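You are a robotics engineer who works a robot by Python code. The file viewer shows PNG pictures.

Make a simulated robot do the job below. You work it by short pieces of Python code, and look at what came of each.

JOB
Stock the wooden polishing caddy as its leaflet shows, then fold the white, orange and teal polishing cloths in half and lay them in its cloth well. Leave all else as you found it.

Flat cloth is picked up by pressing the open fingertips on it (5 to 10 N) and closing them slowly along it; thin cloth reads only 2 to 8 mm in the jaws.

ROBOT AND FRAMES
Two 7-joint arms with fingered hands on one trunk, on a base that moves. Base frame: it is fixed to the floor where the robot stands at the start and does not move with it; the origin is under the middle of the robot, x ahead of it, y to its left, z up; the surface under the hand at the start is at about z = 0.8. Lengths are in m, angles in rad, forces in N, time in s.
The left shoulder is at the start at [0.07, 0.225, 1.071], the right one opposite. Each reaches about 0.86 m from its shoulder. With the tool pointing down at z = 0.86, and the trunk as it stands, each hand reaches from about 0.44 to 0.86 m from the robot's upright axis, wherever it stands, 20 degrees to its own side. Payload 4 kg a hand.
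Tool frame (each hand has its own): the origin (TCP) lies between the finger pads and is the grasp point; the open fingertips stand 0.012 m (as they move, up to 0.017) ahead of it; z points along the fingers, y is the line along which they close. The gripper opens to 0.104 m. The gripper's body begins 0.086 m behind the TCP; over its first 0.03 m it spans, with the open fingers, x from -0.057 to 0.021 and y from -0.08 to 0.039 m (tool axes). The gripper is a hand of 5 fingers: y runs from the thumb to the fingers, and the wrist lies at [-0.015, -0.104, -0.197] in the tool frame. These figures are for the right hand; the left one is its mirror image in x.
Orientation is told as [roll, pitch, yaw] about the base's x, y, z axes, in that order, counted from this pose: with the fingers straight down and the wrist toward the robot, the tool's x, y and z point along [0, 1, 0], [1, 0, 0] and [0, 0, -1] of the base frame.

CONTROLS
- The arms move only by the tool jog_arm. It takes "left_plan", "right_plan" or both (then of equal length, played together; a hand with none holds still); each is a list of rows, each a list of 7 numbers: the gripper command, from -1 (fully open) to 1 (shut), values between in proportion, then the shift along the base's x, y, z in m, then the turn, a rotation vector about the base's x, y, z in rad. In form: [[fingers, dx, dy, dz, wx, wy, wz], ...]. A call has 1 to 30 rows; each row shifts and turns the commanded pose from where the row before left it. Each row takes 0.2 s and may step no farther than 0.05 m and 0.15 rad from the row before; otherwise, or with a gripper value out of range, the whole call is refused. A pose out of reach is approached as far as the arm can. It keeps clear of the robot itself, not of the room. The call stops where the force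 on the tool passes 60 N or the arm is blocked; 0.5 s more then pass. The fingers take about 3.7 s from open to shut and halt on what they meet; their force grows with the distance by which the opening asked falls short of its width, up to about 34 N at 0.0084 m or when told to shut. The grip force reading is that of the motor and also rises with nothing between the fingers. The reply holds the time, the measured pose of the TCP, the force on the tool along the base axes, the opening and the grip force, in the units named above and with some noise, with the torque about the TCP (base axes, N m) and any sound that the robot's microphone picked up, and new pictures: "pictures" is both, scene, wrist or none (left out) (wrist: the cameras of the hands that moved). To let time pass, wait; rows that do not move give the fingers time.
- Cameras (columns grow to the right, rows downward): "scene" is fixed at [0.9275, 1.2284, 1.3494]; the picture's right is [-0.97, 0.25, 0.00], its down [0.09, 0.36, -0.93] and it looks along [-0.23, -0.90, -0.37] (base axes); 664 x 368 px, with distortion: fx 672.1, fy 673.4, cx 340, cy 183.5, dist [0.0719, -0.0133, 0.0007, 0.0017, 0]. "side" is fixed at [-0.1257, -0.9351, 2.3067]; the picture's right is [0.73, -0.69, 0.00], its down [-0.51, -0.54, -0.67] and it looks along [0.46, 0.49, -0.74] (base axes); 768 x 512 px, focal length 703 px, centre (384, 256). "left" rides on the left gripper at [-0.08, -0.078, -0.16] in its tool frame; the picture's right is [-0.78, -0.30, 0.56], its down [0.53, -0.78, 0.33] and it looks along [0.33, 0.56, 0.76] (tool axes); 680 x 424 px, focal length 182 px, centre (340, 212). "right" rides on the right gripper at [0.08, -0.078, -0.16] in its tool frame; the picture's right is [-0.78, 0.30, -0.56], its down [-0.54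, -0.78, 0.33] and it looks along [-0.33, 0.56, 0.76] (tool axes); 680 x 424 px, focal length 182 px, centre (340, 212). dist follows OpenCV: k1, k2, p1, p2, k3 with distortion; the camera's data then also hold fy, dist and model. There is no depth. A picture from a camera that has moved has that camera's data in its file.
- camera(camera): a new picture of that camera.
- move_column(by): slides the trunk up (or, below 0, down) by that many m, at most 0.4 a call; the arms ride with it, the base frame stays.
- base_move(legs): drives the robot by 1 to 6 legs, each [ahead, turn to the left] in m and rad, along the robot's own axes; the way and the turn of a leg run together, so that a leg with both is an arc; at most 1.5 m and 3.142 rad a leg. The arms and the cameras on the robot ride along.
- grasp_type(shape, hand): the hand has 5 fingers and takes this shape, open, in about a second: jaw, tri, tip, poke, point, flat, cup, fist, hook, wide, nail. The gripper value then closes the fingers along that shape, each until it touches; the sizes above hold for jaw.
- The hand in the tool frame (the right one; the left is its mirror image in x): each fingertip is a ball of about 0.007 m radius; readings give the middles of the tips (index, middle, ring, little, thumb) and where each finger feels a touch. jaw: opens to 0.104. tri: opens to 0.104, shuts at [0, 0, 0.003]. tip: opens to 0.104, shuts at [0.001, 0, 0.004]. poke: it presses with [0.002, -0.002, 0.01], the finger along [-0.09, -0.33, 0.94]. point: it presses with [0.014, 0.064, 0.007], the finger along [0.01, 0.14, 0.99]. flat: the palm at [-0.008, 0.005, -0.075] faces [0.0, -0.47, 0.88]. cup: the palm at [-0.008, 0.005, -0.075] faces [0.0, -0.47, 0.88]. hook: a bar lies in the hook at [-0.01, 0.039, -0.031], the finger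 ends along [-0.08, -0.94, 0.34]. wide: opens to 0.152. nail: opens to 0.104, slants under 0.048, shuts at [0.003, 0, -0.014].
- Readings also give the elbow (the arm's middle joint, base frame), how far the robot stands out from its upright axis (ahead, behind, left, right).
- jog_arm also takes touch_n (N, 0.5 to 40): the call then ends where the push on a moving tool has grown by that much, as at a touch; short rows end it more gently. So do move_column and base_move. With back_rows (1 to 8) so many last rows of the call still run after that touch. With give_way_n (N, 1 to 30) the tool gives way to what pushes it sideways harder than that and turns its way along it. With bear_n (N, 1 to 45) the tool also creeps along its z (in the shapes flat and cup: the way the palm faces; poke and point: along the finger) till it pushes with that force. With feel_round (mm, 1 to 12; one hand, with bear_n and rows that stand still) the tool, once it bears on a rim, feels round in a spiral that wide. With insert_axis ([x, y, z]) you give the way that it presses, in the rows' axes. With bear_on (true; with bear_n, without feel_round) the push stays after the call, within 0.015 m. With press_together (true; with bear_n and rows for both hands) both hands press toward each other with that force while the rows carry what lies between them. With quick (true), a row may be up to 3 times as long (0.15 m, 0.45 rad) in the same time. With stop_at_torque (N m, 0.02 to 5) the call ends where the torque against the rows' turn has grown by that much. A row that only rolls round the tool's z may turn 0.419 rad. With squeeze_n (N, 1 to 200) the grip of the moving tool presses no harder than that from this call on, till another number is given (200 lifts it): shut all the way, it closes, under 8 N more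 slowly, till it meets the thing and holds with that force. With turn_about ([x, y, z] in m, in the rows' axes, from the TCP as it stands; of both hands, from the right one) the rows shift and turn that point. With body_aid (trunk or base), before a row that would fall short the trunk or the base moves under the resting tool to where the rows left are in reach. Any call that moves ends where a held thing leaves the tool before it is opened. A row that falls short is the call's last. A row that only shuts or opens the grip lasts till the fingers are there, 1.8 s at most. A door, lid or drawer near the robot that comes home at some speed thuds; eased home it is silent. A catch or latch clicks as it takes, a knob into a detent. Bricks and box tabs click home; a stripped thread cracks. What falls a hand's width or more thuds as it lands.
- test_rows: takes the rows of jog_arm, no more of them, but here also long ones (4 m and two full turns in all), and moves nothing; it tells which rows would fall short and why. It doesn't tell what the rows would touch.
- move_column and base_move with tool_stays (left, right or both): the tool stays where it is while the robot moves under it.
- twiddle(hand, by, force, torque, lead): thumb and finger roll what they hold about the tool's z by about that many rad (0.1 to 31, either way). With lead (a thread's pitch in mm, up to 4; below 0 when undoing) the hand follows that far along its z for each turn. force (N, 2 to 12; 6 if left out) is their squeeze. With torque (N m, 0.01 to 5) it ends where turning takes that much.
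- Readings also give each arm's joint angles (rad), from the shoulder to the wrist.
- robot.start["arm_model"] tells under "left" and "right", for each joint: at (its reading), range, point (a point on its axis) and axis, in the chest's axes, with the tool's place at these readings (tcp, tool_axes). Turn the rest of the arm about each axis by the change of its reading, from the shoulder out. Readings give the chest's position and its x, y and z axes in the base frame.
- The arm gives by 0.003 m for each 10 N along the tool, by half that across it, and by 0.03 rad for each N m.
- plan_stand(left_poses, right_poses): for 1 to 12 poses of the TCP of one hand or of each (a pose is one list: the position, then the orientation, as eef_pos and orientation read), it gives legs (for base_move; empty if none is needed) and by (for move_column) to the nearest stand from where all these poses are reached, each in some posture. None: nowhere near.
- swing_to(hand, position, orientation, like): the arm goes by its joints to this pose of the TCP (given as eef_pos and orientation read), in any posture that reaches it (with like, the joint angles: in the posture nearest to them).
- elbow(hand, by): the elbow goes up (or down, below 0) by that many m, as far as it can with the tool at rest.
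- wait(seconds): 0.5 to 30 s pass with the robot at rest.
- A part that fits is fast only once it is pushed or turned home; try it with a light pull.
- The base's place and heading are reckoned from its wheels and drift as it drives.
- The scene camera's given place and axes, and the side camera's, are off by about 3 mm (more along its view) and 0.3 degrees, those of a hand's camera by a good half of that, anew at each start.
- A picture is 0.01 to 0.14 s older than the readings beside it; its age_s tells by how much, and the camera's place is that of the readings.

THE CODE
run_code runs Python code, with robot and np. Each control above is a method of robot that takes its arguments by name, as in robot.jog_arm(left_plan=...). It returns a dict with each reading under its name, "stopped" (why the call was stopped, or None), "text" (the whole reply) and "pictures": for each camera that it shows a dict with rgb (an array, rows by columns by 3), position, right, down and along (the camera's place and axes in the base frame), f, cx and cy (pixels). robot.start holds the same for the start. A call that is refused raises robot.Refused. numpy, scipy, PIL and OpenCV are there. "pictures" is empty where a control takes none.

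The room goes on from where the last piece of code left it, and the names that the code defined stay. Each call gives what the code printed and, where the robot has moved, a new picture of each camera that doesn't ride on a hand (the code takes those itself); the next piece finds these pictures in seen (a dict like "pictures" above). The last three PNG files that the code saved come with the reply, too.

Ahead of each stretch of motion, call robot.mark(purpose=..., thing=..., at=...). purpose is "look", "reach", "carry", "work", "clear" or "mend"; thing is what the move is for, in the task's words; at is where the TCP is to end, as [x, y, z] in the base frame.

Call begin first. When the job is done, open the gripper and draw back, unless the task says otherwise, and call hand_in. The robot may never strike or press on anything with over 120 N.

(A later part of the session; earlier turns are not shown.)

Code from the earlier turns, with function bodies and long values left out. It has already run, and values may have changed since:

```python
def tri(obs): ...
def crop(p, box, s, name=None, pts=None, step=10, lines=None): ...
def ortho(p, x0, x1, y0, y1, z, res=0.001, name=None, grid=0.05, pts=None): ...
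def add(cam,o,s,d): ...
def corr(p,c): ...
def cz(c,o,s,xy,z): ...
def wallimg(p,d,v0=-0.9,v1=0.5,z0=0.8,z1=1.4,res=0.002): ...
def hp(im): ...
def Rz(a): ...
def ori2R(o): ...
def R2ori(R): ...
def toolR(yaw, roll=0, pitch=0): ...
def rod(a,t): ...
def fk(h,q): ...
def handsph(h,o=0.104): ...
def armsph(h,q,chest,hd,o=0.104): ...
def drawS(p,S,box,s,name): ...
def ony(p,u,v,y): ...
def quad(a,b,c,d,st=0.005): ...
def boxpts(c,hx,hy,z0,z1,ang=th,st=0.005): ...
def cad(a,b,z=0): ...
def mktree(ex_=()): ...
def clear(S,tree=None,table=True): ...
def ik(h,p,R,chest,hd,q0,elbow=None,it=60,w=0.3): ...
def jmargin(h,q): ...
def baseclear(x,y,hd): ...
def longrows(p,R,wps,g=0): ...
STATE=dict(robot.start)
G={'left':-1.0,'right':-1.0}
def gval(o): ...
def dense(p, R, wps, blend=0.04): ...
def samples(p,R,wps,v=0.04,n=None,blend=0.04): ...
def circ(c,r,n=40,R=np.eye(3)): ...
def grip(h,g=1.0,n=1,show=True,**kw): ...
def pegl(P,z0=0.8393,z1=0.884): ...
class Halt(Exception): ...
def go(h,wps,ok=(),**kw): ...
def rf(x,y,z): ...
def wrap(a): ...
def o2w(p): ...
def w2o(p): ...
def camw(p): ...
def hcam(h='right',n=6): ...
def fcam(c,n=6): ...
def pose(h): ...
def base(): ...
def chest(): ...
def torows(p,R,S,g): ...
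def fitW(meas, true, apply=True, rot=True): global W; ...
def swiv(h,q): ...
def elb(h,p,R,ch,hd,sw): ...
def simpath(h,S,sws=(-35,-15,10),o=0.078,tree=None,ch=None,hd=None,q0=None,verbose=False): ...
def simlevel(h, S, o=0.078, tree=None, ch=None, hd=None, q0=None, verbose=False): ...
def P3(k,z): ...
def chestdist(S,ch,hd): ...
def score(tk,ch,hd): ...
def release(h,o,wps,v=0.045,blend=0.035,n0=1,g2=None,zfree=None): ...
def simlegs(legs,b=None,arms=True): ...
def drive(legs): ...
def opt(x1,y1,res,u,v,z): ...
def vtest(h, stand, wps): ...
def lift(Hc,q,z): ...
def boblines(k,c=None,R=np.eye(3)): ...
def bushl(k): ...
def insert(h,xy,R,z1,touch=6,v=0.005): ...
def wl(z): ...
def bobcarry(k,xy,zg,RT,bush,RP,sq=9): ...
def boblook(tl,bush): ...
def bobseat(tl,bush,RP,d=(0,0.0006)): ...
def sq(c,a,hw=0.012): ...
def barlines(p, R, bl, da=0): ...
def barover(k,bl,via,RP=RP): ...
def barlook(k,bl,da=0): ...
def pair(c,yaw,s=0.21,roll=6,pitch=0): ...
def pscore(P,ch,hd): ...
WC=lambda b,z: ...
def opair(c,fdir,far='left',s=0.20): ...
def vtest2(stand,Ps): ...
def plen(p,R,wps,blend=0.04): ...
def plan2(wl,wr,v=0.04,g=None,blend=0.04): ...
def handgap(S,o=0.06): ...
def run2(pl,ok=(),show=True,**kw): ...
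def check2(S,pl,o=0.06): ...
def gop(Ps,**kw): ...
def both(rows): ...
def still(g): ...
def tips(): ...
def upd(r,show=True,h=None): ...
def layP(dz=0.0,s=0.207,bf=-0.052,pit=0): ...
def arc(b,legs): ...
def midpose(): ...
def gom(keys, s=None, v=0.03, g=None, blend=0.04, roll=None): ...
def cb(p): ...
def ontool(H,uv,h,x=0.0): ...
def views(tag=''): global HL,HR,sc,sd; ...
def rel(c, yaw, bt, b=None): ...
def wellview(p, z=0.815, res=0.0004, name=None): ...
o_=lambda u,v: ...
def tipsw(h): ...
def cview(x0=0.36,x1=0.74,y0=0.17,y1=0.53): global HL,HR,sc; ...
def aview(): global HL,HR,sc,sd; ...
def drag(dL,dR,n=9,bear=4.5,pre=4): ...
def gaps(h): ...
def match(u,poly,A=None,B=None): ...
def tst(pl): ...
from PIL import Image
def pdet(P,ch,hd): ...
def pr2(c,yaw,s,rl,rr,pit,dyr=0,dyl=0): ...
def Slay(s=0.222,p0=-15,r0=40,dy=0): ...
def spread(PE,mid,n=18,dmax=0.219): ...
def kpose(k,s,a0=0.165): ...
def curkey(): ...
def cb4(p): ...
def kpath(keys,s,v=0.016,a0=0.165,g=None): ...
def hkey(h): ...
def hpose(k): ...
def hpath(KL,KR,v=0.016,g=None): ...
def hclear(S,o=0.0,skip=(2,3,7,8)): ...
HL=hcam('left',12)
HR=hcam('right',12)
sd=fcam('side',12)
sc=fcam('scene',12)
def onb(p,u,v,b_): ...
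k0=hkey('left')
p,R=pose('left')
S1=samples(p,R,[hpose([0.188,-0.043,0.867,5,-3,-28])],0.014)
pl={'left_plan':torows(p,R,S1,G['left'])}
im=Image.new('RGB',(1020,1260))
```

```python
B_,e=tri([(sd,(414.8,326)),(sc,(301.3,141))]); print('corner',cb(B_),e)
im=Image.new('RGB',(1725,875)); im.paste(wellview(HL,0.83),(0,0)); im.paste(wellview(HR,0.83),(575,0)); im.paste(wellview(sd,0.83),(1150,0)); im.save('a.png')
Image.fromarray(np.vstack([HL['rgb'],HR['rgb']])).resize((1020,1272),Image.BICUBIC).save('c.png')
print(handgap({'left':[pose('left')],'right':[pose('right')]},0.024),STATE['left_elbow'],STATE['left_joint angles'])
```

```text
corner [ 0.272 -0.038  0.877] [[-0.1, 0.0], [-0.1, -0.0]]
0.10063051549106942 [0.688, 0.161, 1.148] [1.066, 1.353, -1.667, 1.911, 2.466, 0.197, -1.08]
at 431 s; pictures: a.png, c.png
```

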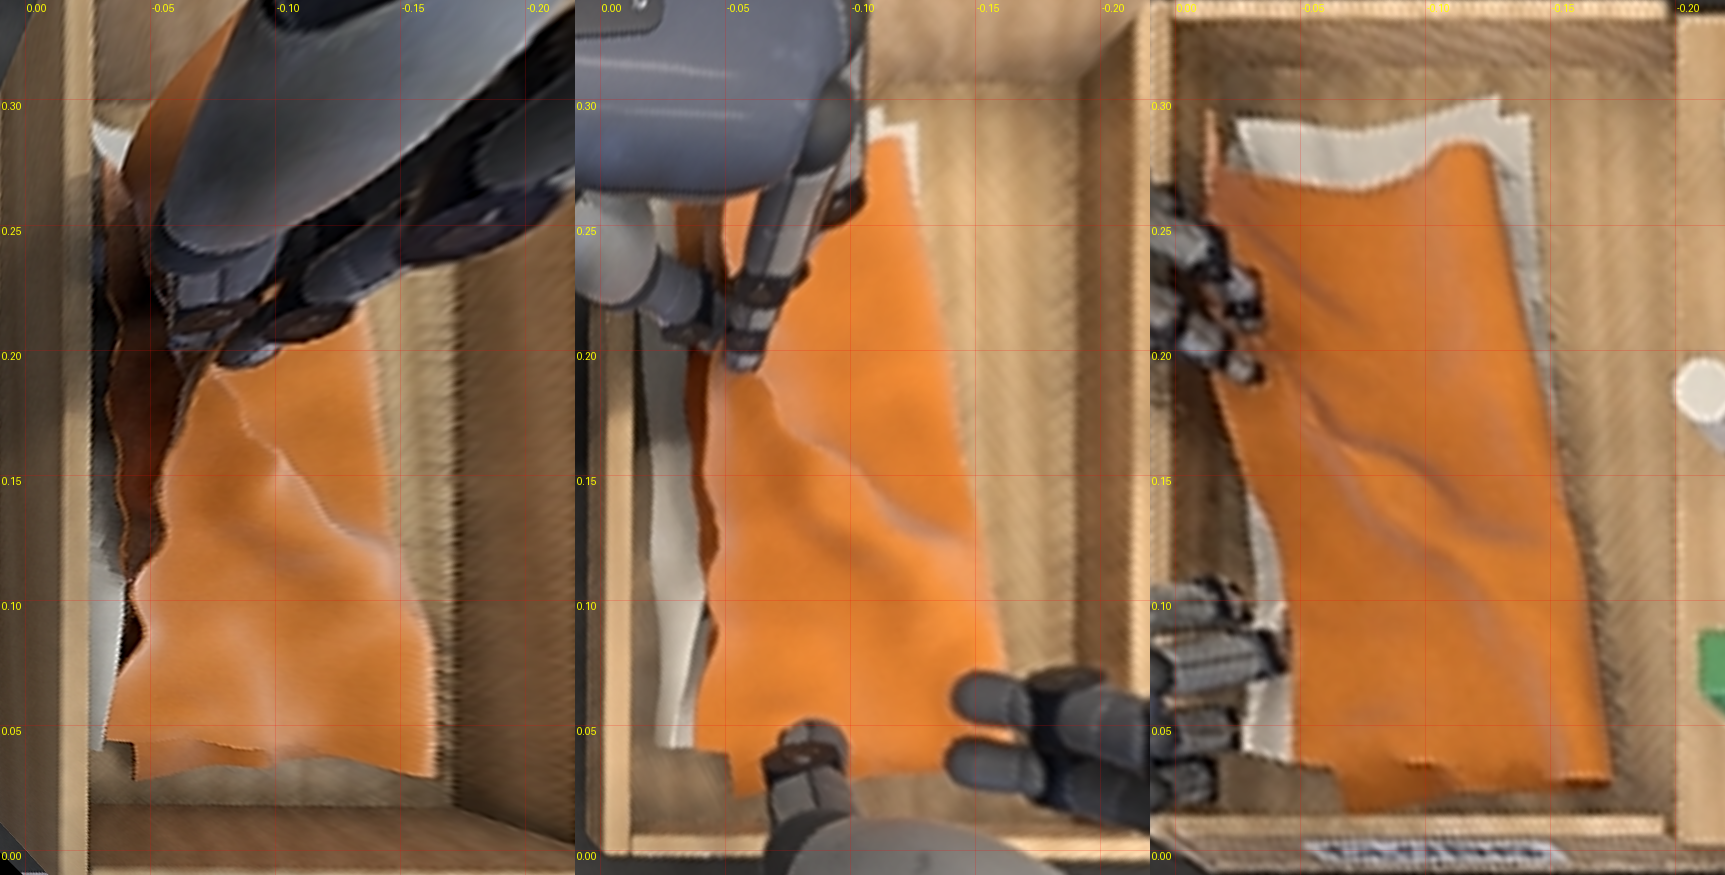

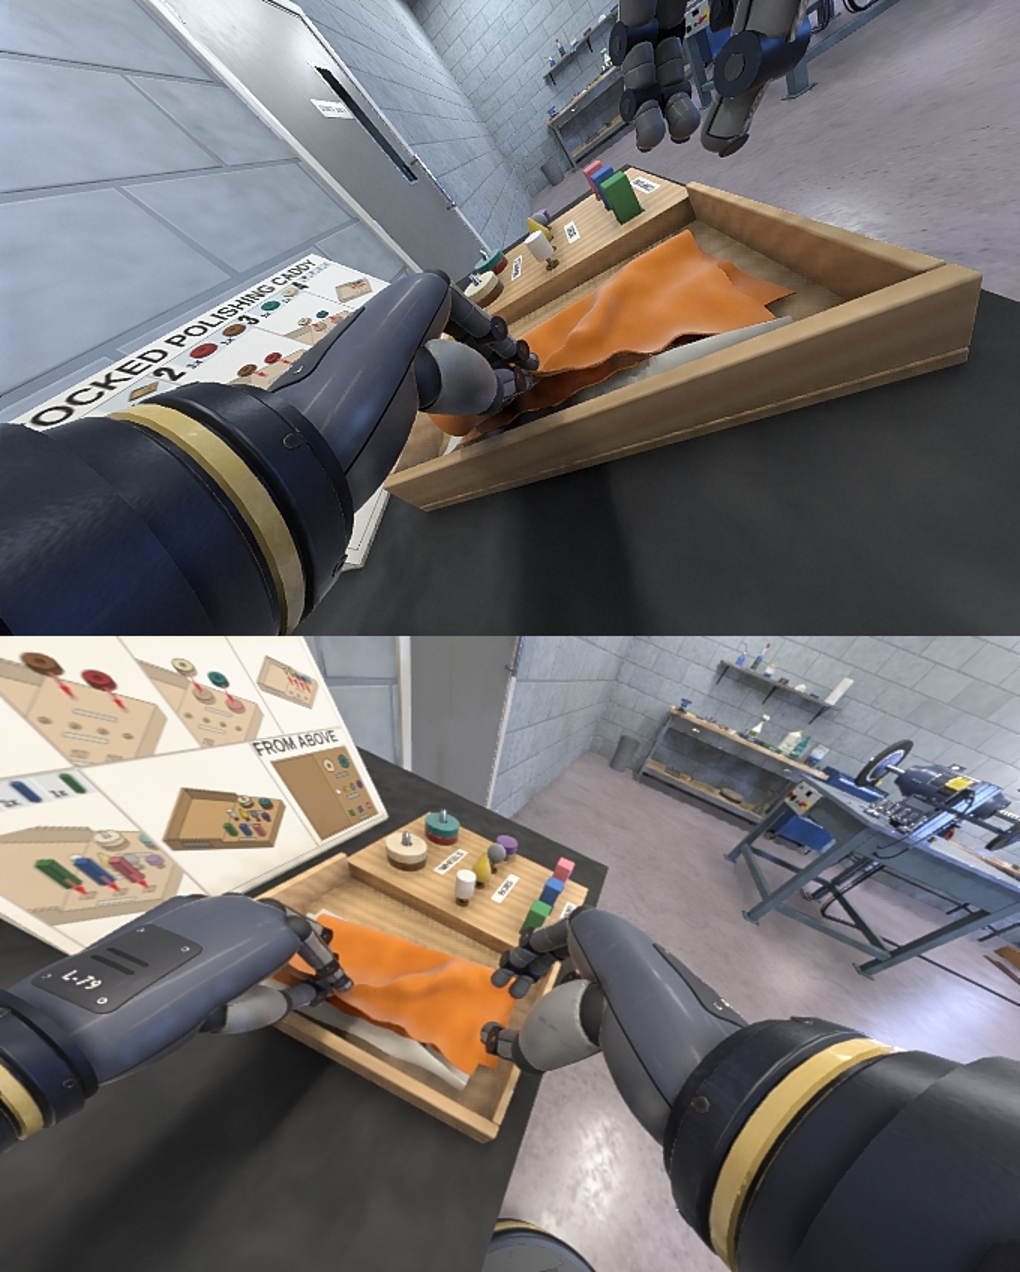

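```python
p,R=pose('left'); k0=hkey('left'); print(np.round(k0,3))
g=gval(0.02); G['left']=g
wps=[(*hpose([0.192,-0.030,0.874,5,-3,-24]),0.01),(*hpose([0.205,-0.035,0.905,5,-4,-12]),0.02),hpose([0.245,-0.085,0.895,7,-4,10])]
S1=samples(p,R,wps,0.02); pl={'left_plan':[still(g)]+torows(p,R,S1,g)}; print(len(S1),tst(pl)); hclear({'left':S1},0.02)
print(handgap({'left':S1,'right':[pose('right')]*len(S1)},0.024))
```

```text
[  0.188  -0.042   0.868   5.23   -2.979 -28.19 ]
13 ['left hand would fall short: row 5, 6, 7, 8, 9, 10, 11, 12, 13 (row 5: joint 3, 5 at its end (1 is at the shoulder); short by 0.005 m and 0.035 rad; another posture of the arm reaches the last pose; with body_aid the robot looks for a place from which the rows are in reach)']
left (np.float64(0.0078), 'sph', np.int64(4), 'row', 1)
0.05586456415916179
at 431 s; pictures: scene, side
```

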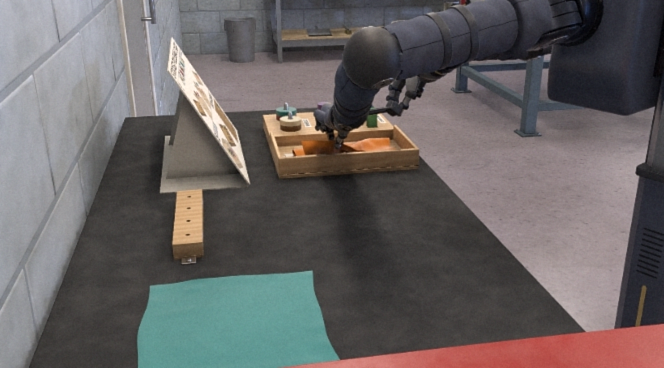

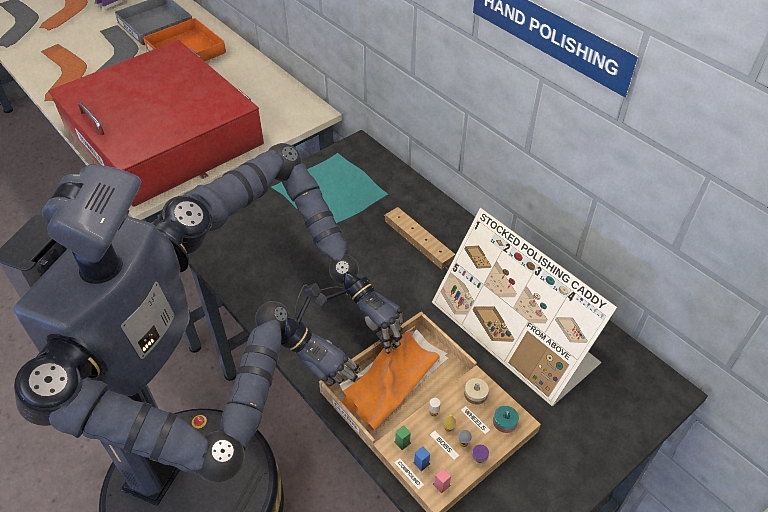

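```python
print([np.round(j['range'],2) for j in robot.start['arm_model']['left']['joints']] if 'joints' in robot.start['arm_model']['left'] else robot.start['arm_model']['left'])
for dy,rl in[(5,-3),(-5,-3),(15,-3),(5,-12),(5,6),(-3,-10),(12,5),(-8,4)]:
    wps=[(*hpose([0.192,-0.030,0.874,(5+dy)/2,(rl-3)/2,-26]),0.01),(*hpose([0.205,-0.035,0.905,dy,rl,-14]),0.02),hpose([0.245,-0.085,0.895,5,-4,10])]
    S1=samples(p,R,wps,0.02); pl={'left_plan':[still(g)]+torows(p,R,S1,g)}; print(dy,rl,len(S1),tst(pl))
```

```text
{'at': [1.38928, 1.17897, -0.75311, 1.93749, 1.31231, -1.69838, 0.6182], 'range': [[-1.15192, 2.96706], [-0.40143, 2.56563], [-2.56563, 2.56563], [0.03491, 2.51327], [-2.86234, 2.86234], [-2.00713, 2.00713], [-3.00197, 3.00197]], 'point': [[0.0698, 0.1549, 0.0001], [0.0698, 0.2249, 0.0001], [0.107, 0.3164, -0.0067], [0.2089, 0.5247, -0.0105], [0.2777, 0.483, 0.0509], [0.3975, 0.3617, 0.1748], [0.4307, 0.3618, 0.131]], 'axis': [[0.0, -1.0, -0.0001], [0.1803, -0.0001, 0.9836], [-0.3757, -0.9242, 0.0688], [0.5399, -0.2786, -0.7943], [-0.5685, 0.5752, -0.5882], [-0.4621, -0.8148, -0.3501], [-0.6027, -0.001, 0.7979]], 'slides': [False, False, False, False, False, False, False], 'tcp': [0.5022, 0.347, -0.0223], 'tool_axes': [[-0.0004, 1.0, 0.001], [1.0, 0.0004, 0.0012], [0.0012, 0.001, -1.0]]}
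5 -3 13 ['left hand would fall short: row 5, 6, 7, 8, 9, 10, 11, 12, 13 (row 5: joint 3, 5 at its end (1 is at the shoulder); short by 0.006 m and 0.035 rad; another posture of the arm reaches the last pose; with body_aid the robot looks for a place from which the rows are in reach)']
-5 -3 15 ['every row is in reach']
15 -3 15 ['left hand would fall short: row 6, 7, 8, 9, 10, 11, 12, 13, 14, 15 (row 6: joint 3, 5 at its end (1 is at the shoulder); short by 0.008 m and 0.052 rad; another posture of the arm reaches the last pose; with body_aid the robot looks for a place from which the rows are in reach)']
5 -12 15 ['every row is in reach']
5 6 15 ['left hand would fall short: row 6, 7, 8, 9, 10, 11, 12, 13, 14, 15 (row 6: joint 3, 5 at its end (1 is at the shoulder); short by 0.009 m and 0.052 rad; another posture of the arm reaches the last pose; with body_aid the robot looks for a place from which the rows are in reach)']
-3 -10 15 ['every row is in reach']
12 5 15 ['left hand would fall short: row 6, 7, 8, 9, 10, 11, 12, 13, 14, 15 (row 6: joint 3, 5 at its end (1 is at the shoulder); short by 0.008 m and 0.052 rad; another posture of the arm reaches the last pose; with body_aid the robot looks for a place from which the rows are in reach)']
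-8 4 16 ['left hand would fall short: row 7, 8, 9, 10, 11, 12, 13, 14, 15, 16 (row 7: joint 3, 5 at its end (1 is at the shoulder); short by 0.007 m and 0.052 rad; another posture of the arm reaches the last pose; with body_aid the robot looks for a place from which the rows are in reach)']
at 431 s; pictures: scene, side
```

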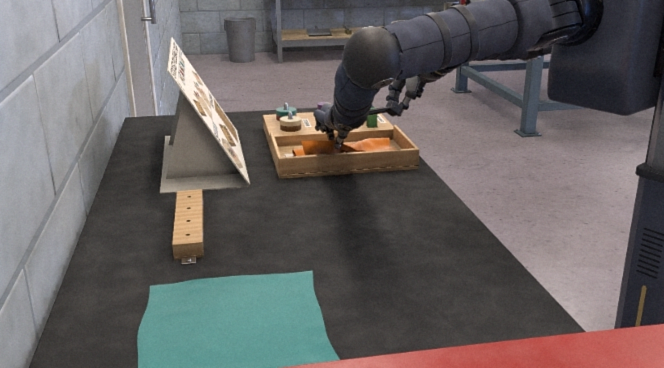

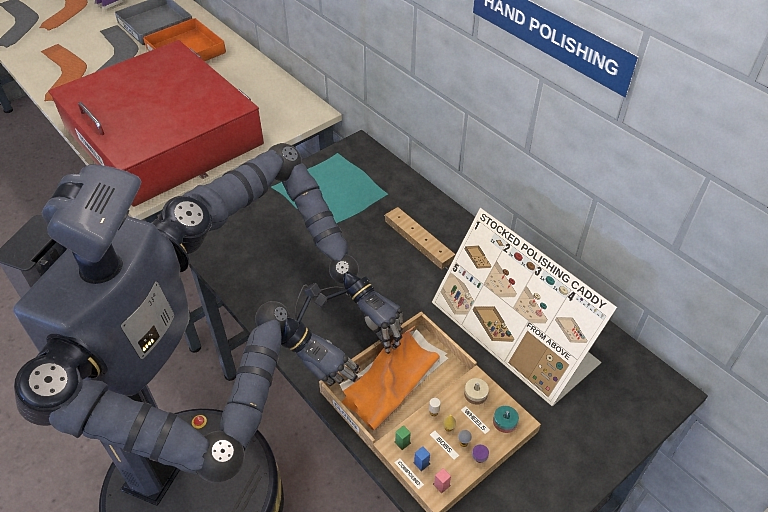

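```python
dy,rl=-1,-9
wps=[(*hpose([0.192,-0.030,0.874,(5+dy)/2,(rl-3)/2,-26]),0.01),(*hpose([0.205,-0.035,0.905,dy,rl,-14]),0.02),hpose([0.245,-0.085,0.895,5,-4,10])]
S1=samples(p,R,wps,0.02); pl={'left_plan':[still(g)]+torows(p,R,S1,g)}; t_=tst(pl); print(t_); hclear({'left':S1},0.02)
assert t_==['every row is in reach']
robot.mark(purpose='mend',thing='orange cloth (smooth the top layer)',at=[float(a) for a in w2o(S1[-1][0])])
r=upd(robot.jog_arm(**pl),True,'left'); print(STATE['left_joint angles'])
views()
im=Image.new('RGB',(1725,875)); im.paste(wellview(HL,0.83),(0,0)); im.paste(wellview(HR,0.83),(575,0)); im.paste(wellview(sd,0.83),(1150,0)); im.save('a.png')
```

```text
['every row is in reach']
left (np.float64(0.0075), 'sph', np.int64(4), 'row', 1)
left pos [ 0.6171 -0.273   0.8944] ori [ -4.1  10.1 -88.5] F [0.3, 0.3, -0.1] open 0.0206 grip 0.0
t 435.1 stopped: None []
[1.852, 0.897, -2.306, 1.426, 1.95, -0.632, -0.049]
at 435 s; pictures: scene, side, c.png, b.png, a.png
```

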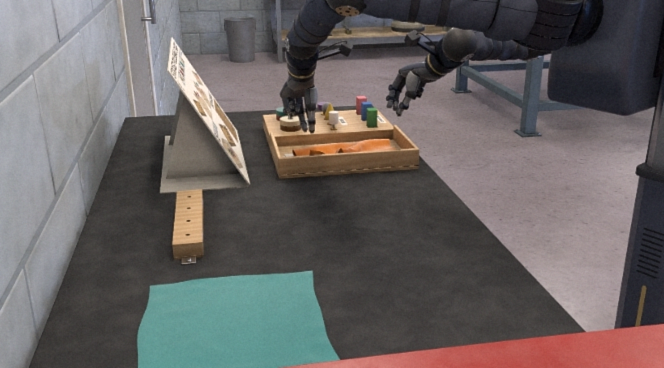

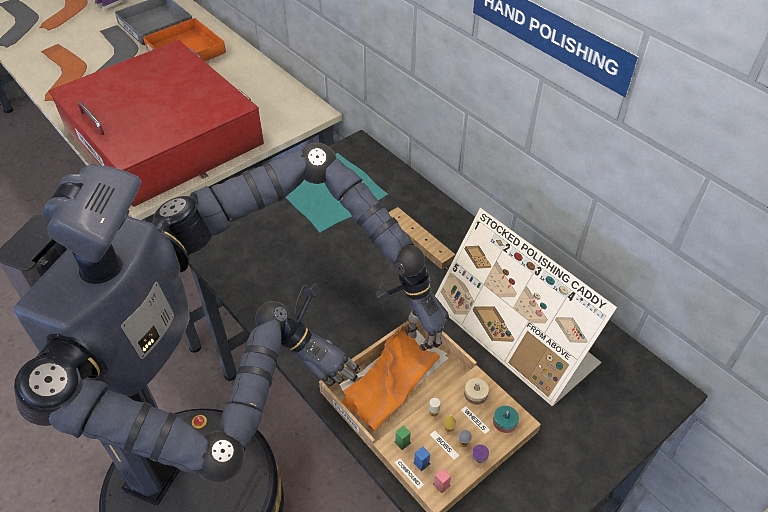

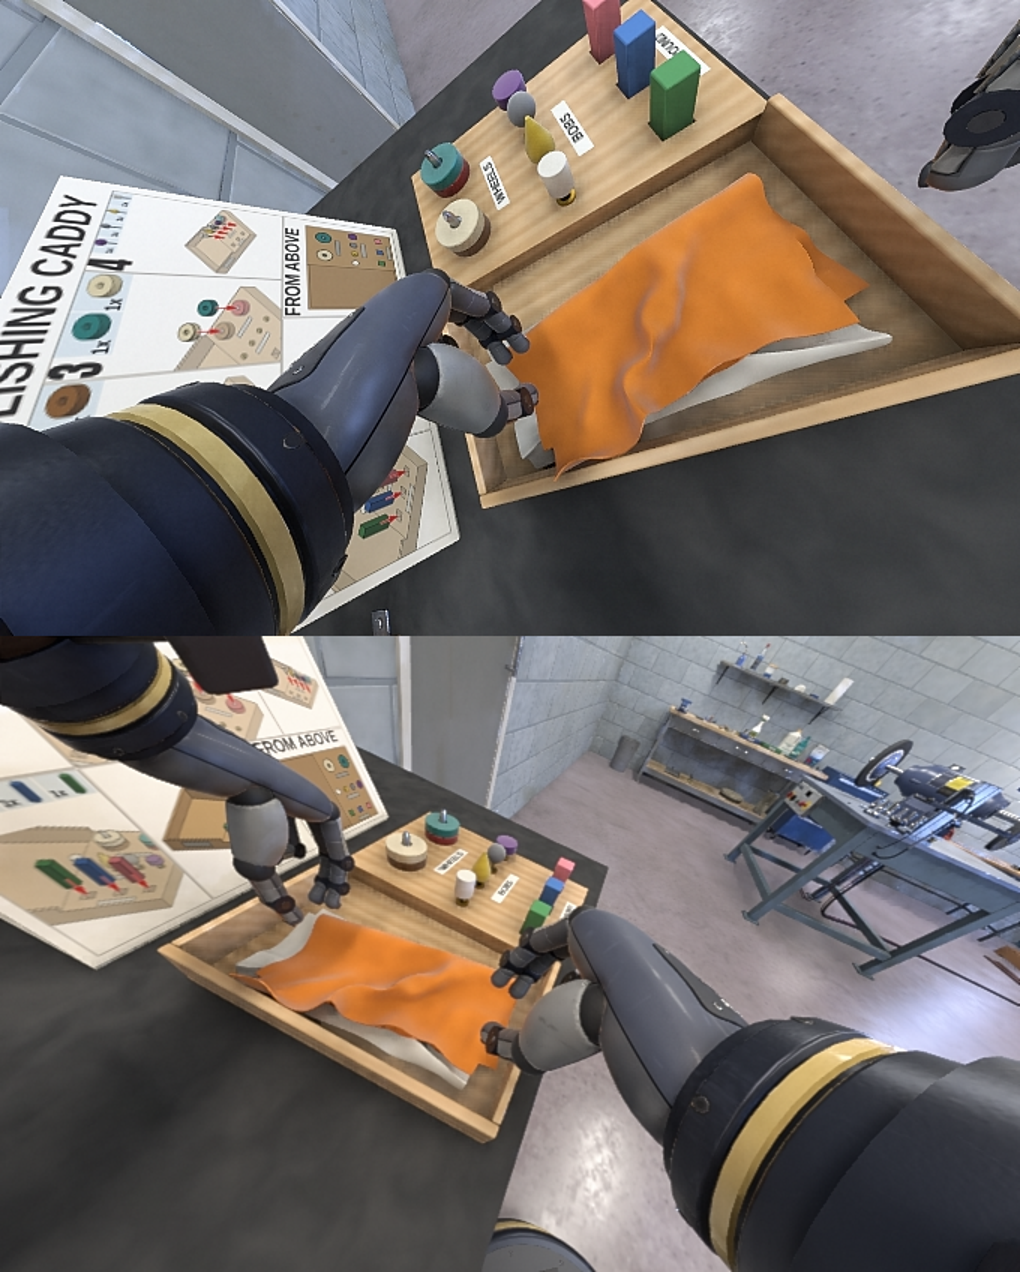

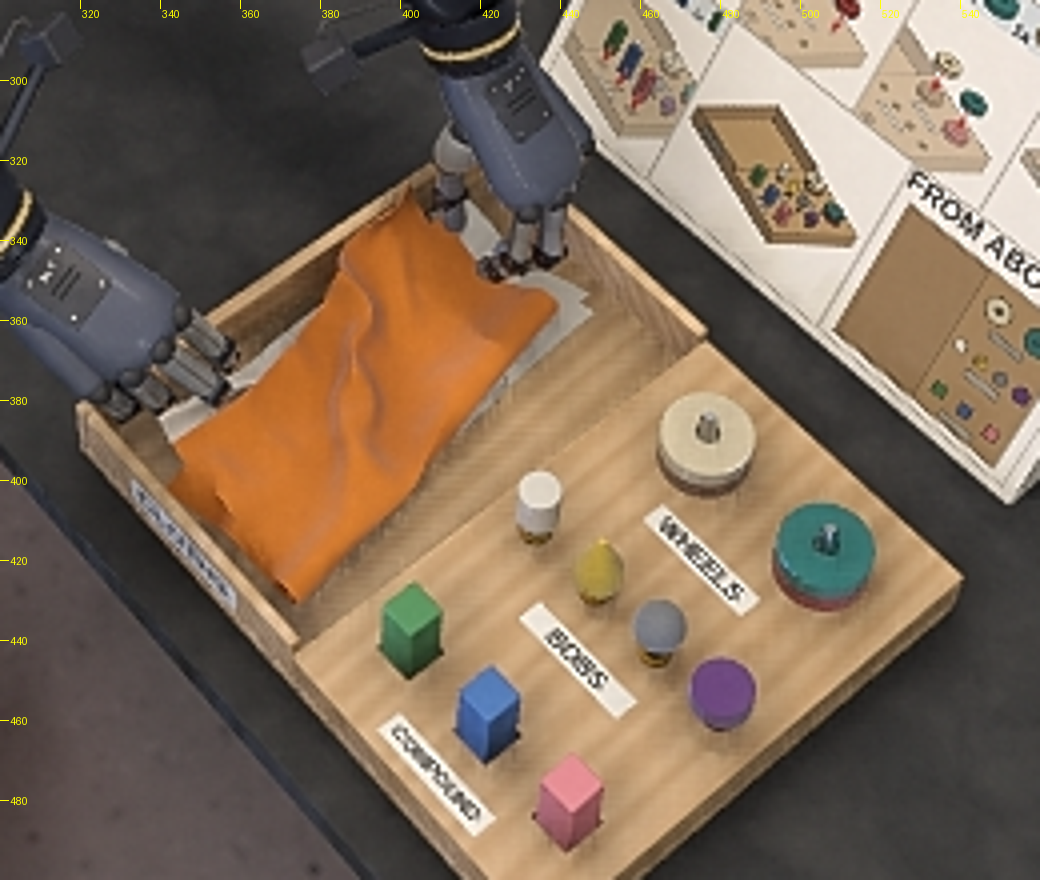

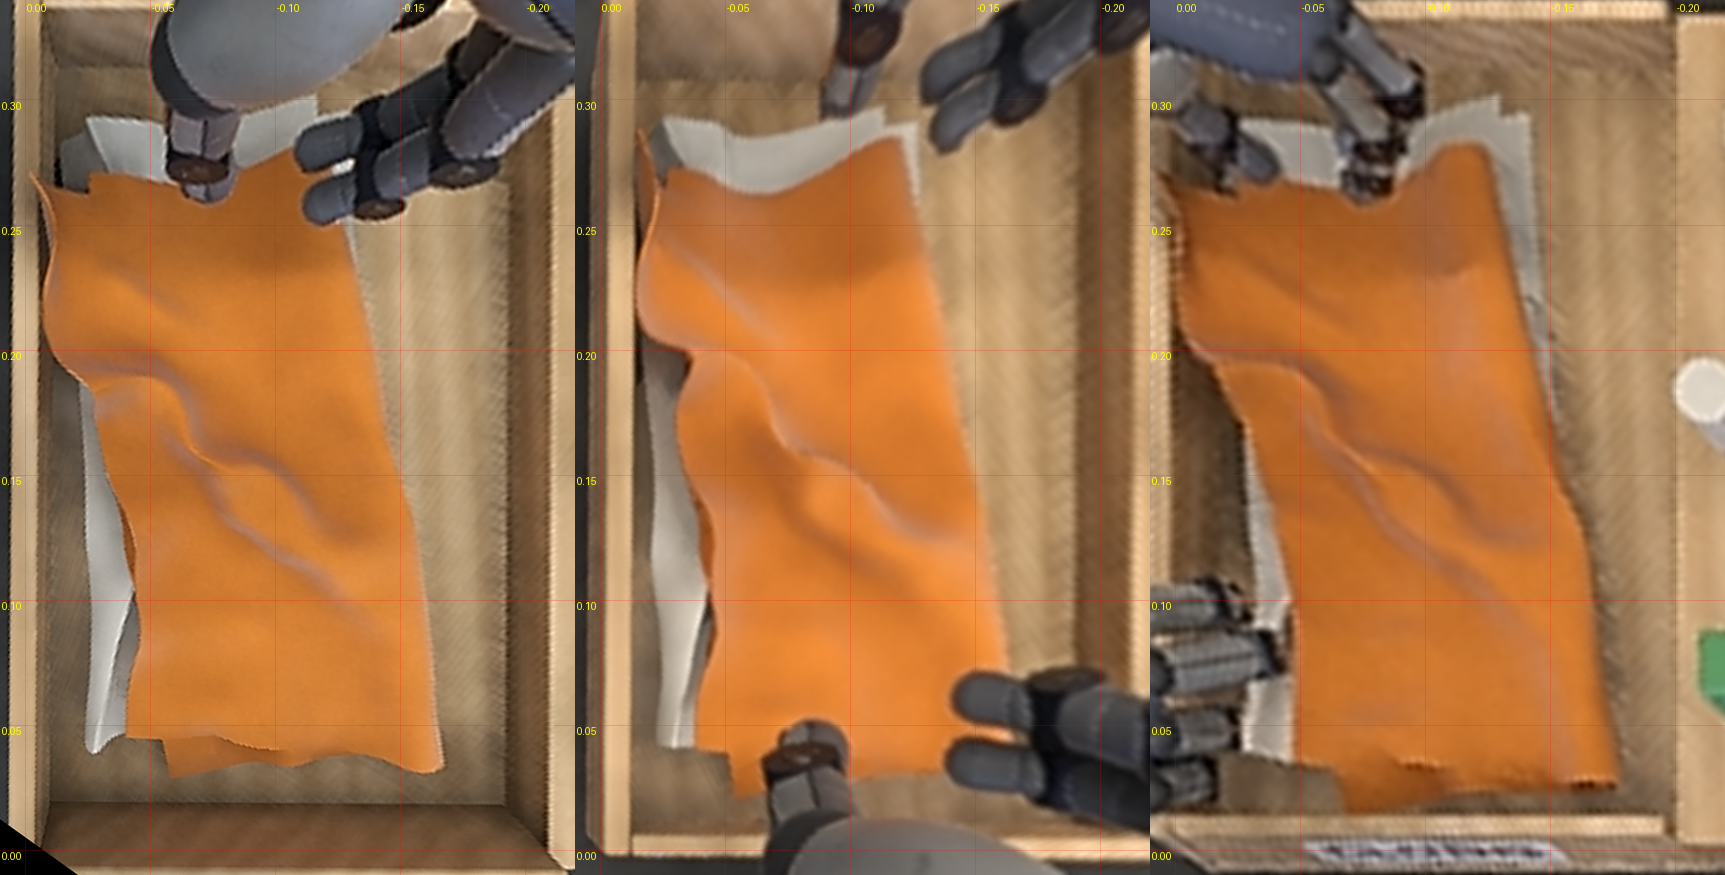

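```python
p,R=pose('left')
S1=samples(p,R,[hpose([0.247,-0.083,0.843,7,-2,10])],0.018); 
S2=samples(*S1[-1],[hpose([0.252,-0.113,0.843,7,-2,10])],0.006)
pl={'left_plan':torows(p,R,S1+S2,g)}; print(len(S1),len(S2),tst(pl)); hclear({'left':S1+S2},0.02)
robot.mark(purpose='mend',thing='orange cloth (smooth the top layer)',at=[float(a) for a in w2o(S2[-1][0])])
r=upd(robot.jog_arm(**pl),True,'left'); print([cb(t) for t in tipsw('left')],STATE.get('left_touch'))
views()
im=Image.new('RGB',(1725,875)); im.paste(wellview(HL,0.83),(0,0)); im.paste(wellview(HR,0.83),(575,0)); im.paste(wellview(sd,0.83),(1150,0)); im.save('a.png')
```

```text
5 7 ['every row is in reach']
left (np.float64(0.0372), 'sph', np.int64(12), 'row', 4)
left pos [ 0.6215 -0.2996  0.8429] ori [ -2.   10.  -86.4] F [-0.2, 1.1, -0.3] open 0.0206 grip 0.1
t 437.9 stopped: None []
[array([ 0.244, -0.13 ,  0.836]), array([ 0.261, -0.126,  0.836]), array([ 0.249, -0.094,  0.843])] None
at 438 s; pictures: scene, side, c.png, b.png, a.png
```

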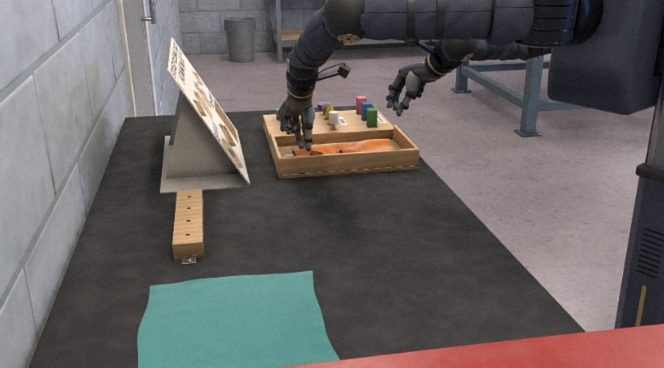

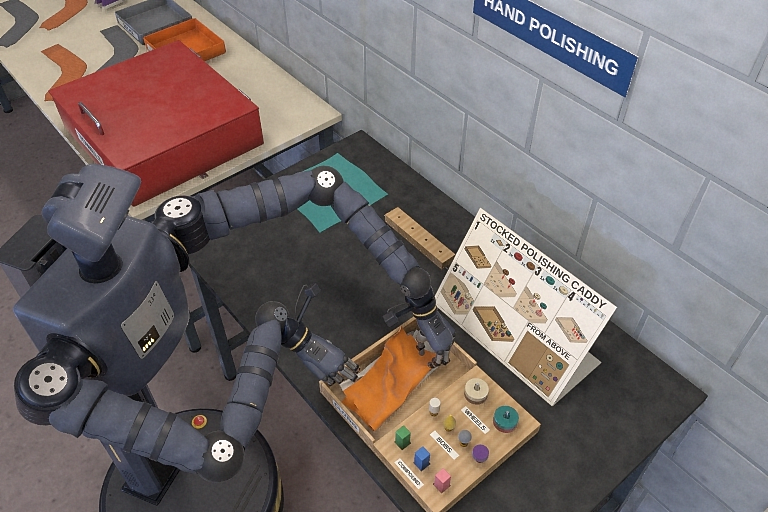

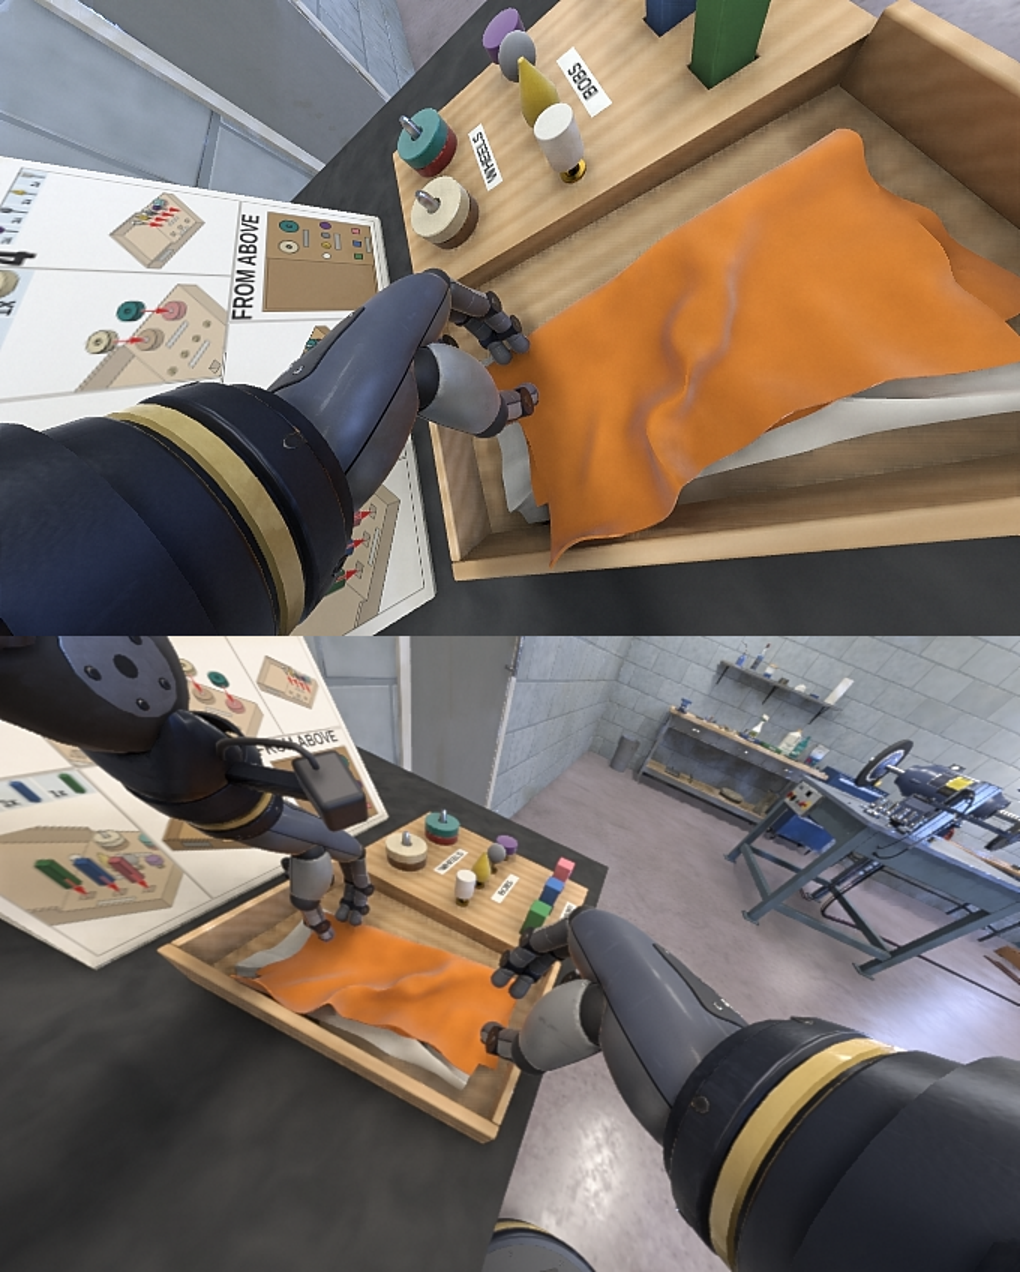

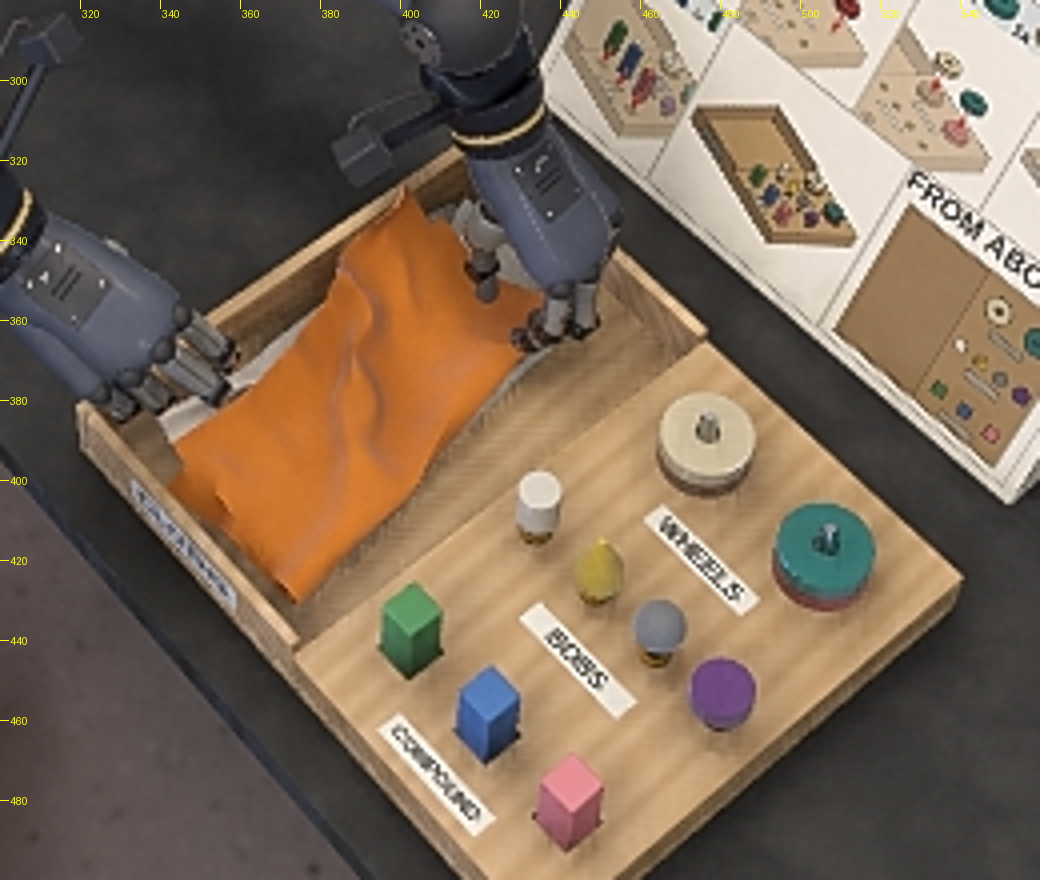

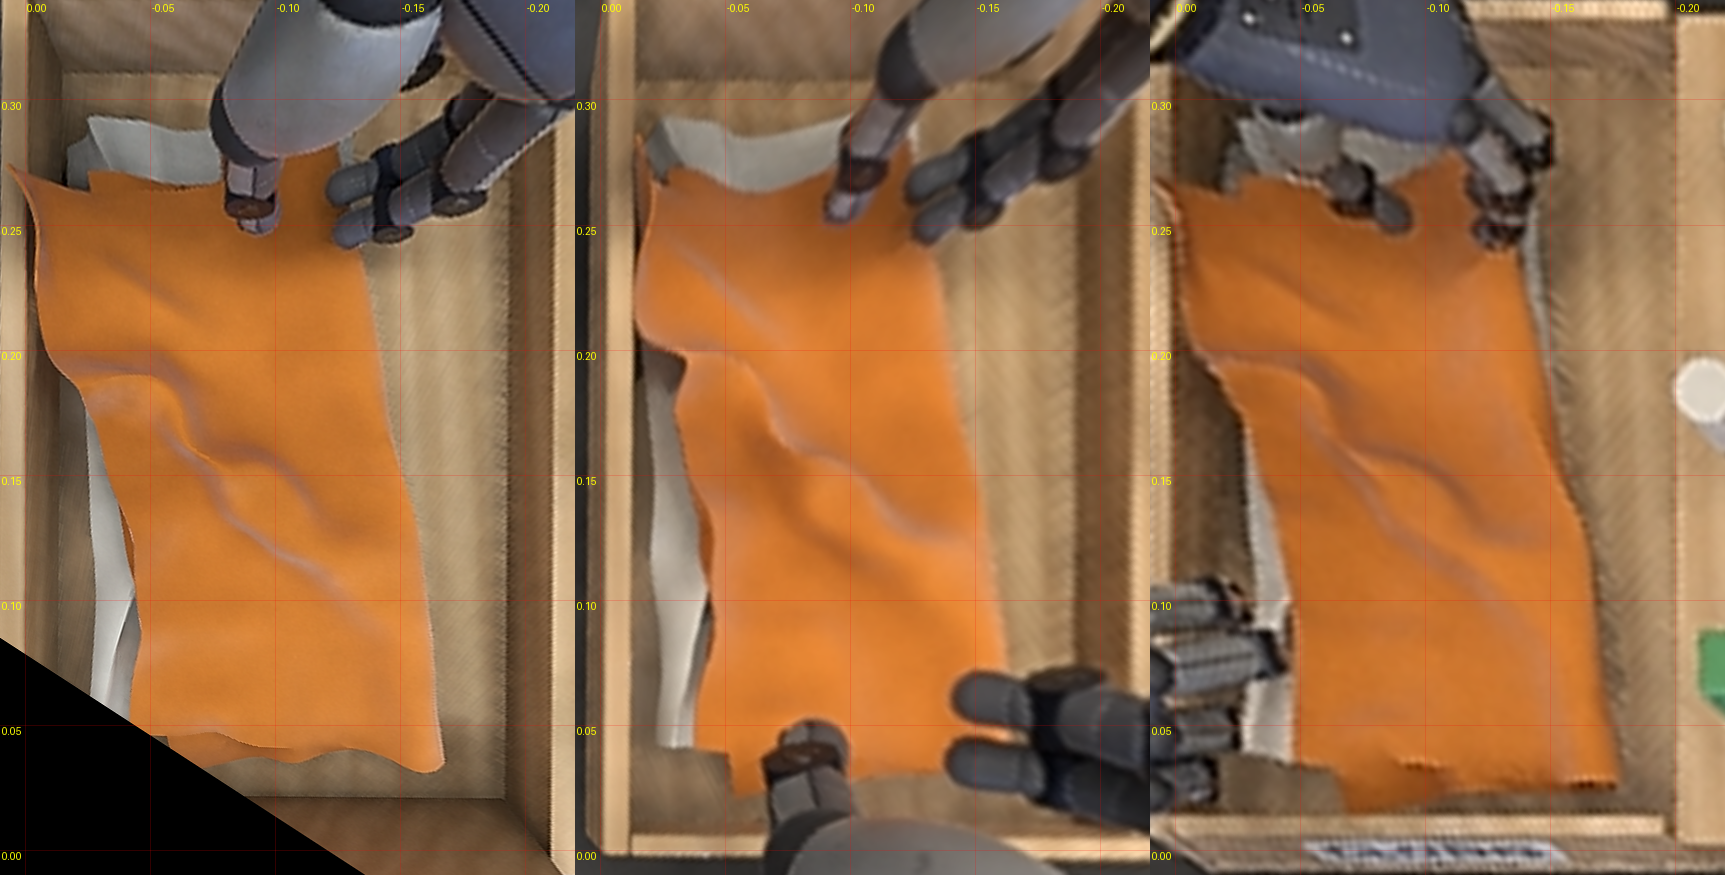

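```python
HL=hcam('left',12); HR=hcam('right',12); sd=fcam('side',12); sc=fcam('scene',12)
crop(HL,(330,270,490,390),7,'a.png'); crop(HR,(140,195,260,270),10,'b.png')
im=Image.new('RGB',(1200,1200)); im.paste(crop(sd,(370,315,445,365),16),(0,0)); im.paste(crop(sc,(285,135,360,160),16),(0,800)); im.save('c.png')
```

```text
at 438 s; pictures: a.png, b.png, c.png
```

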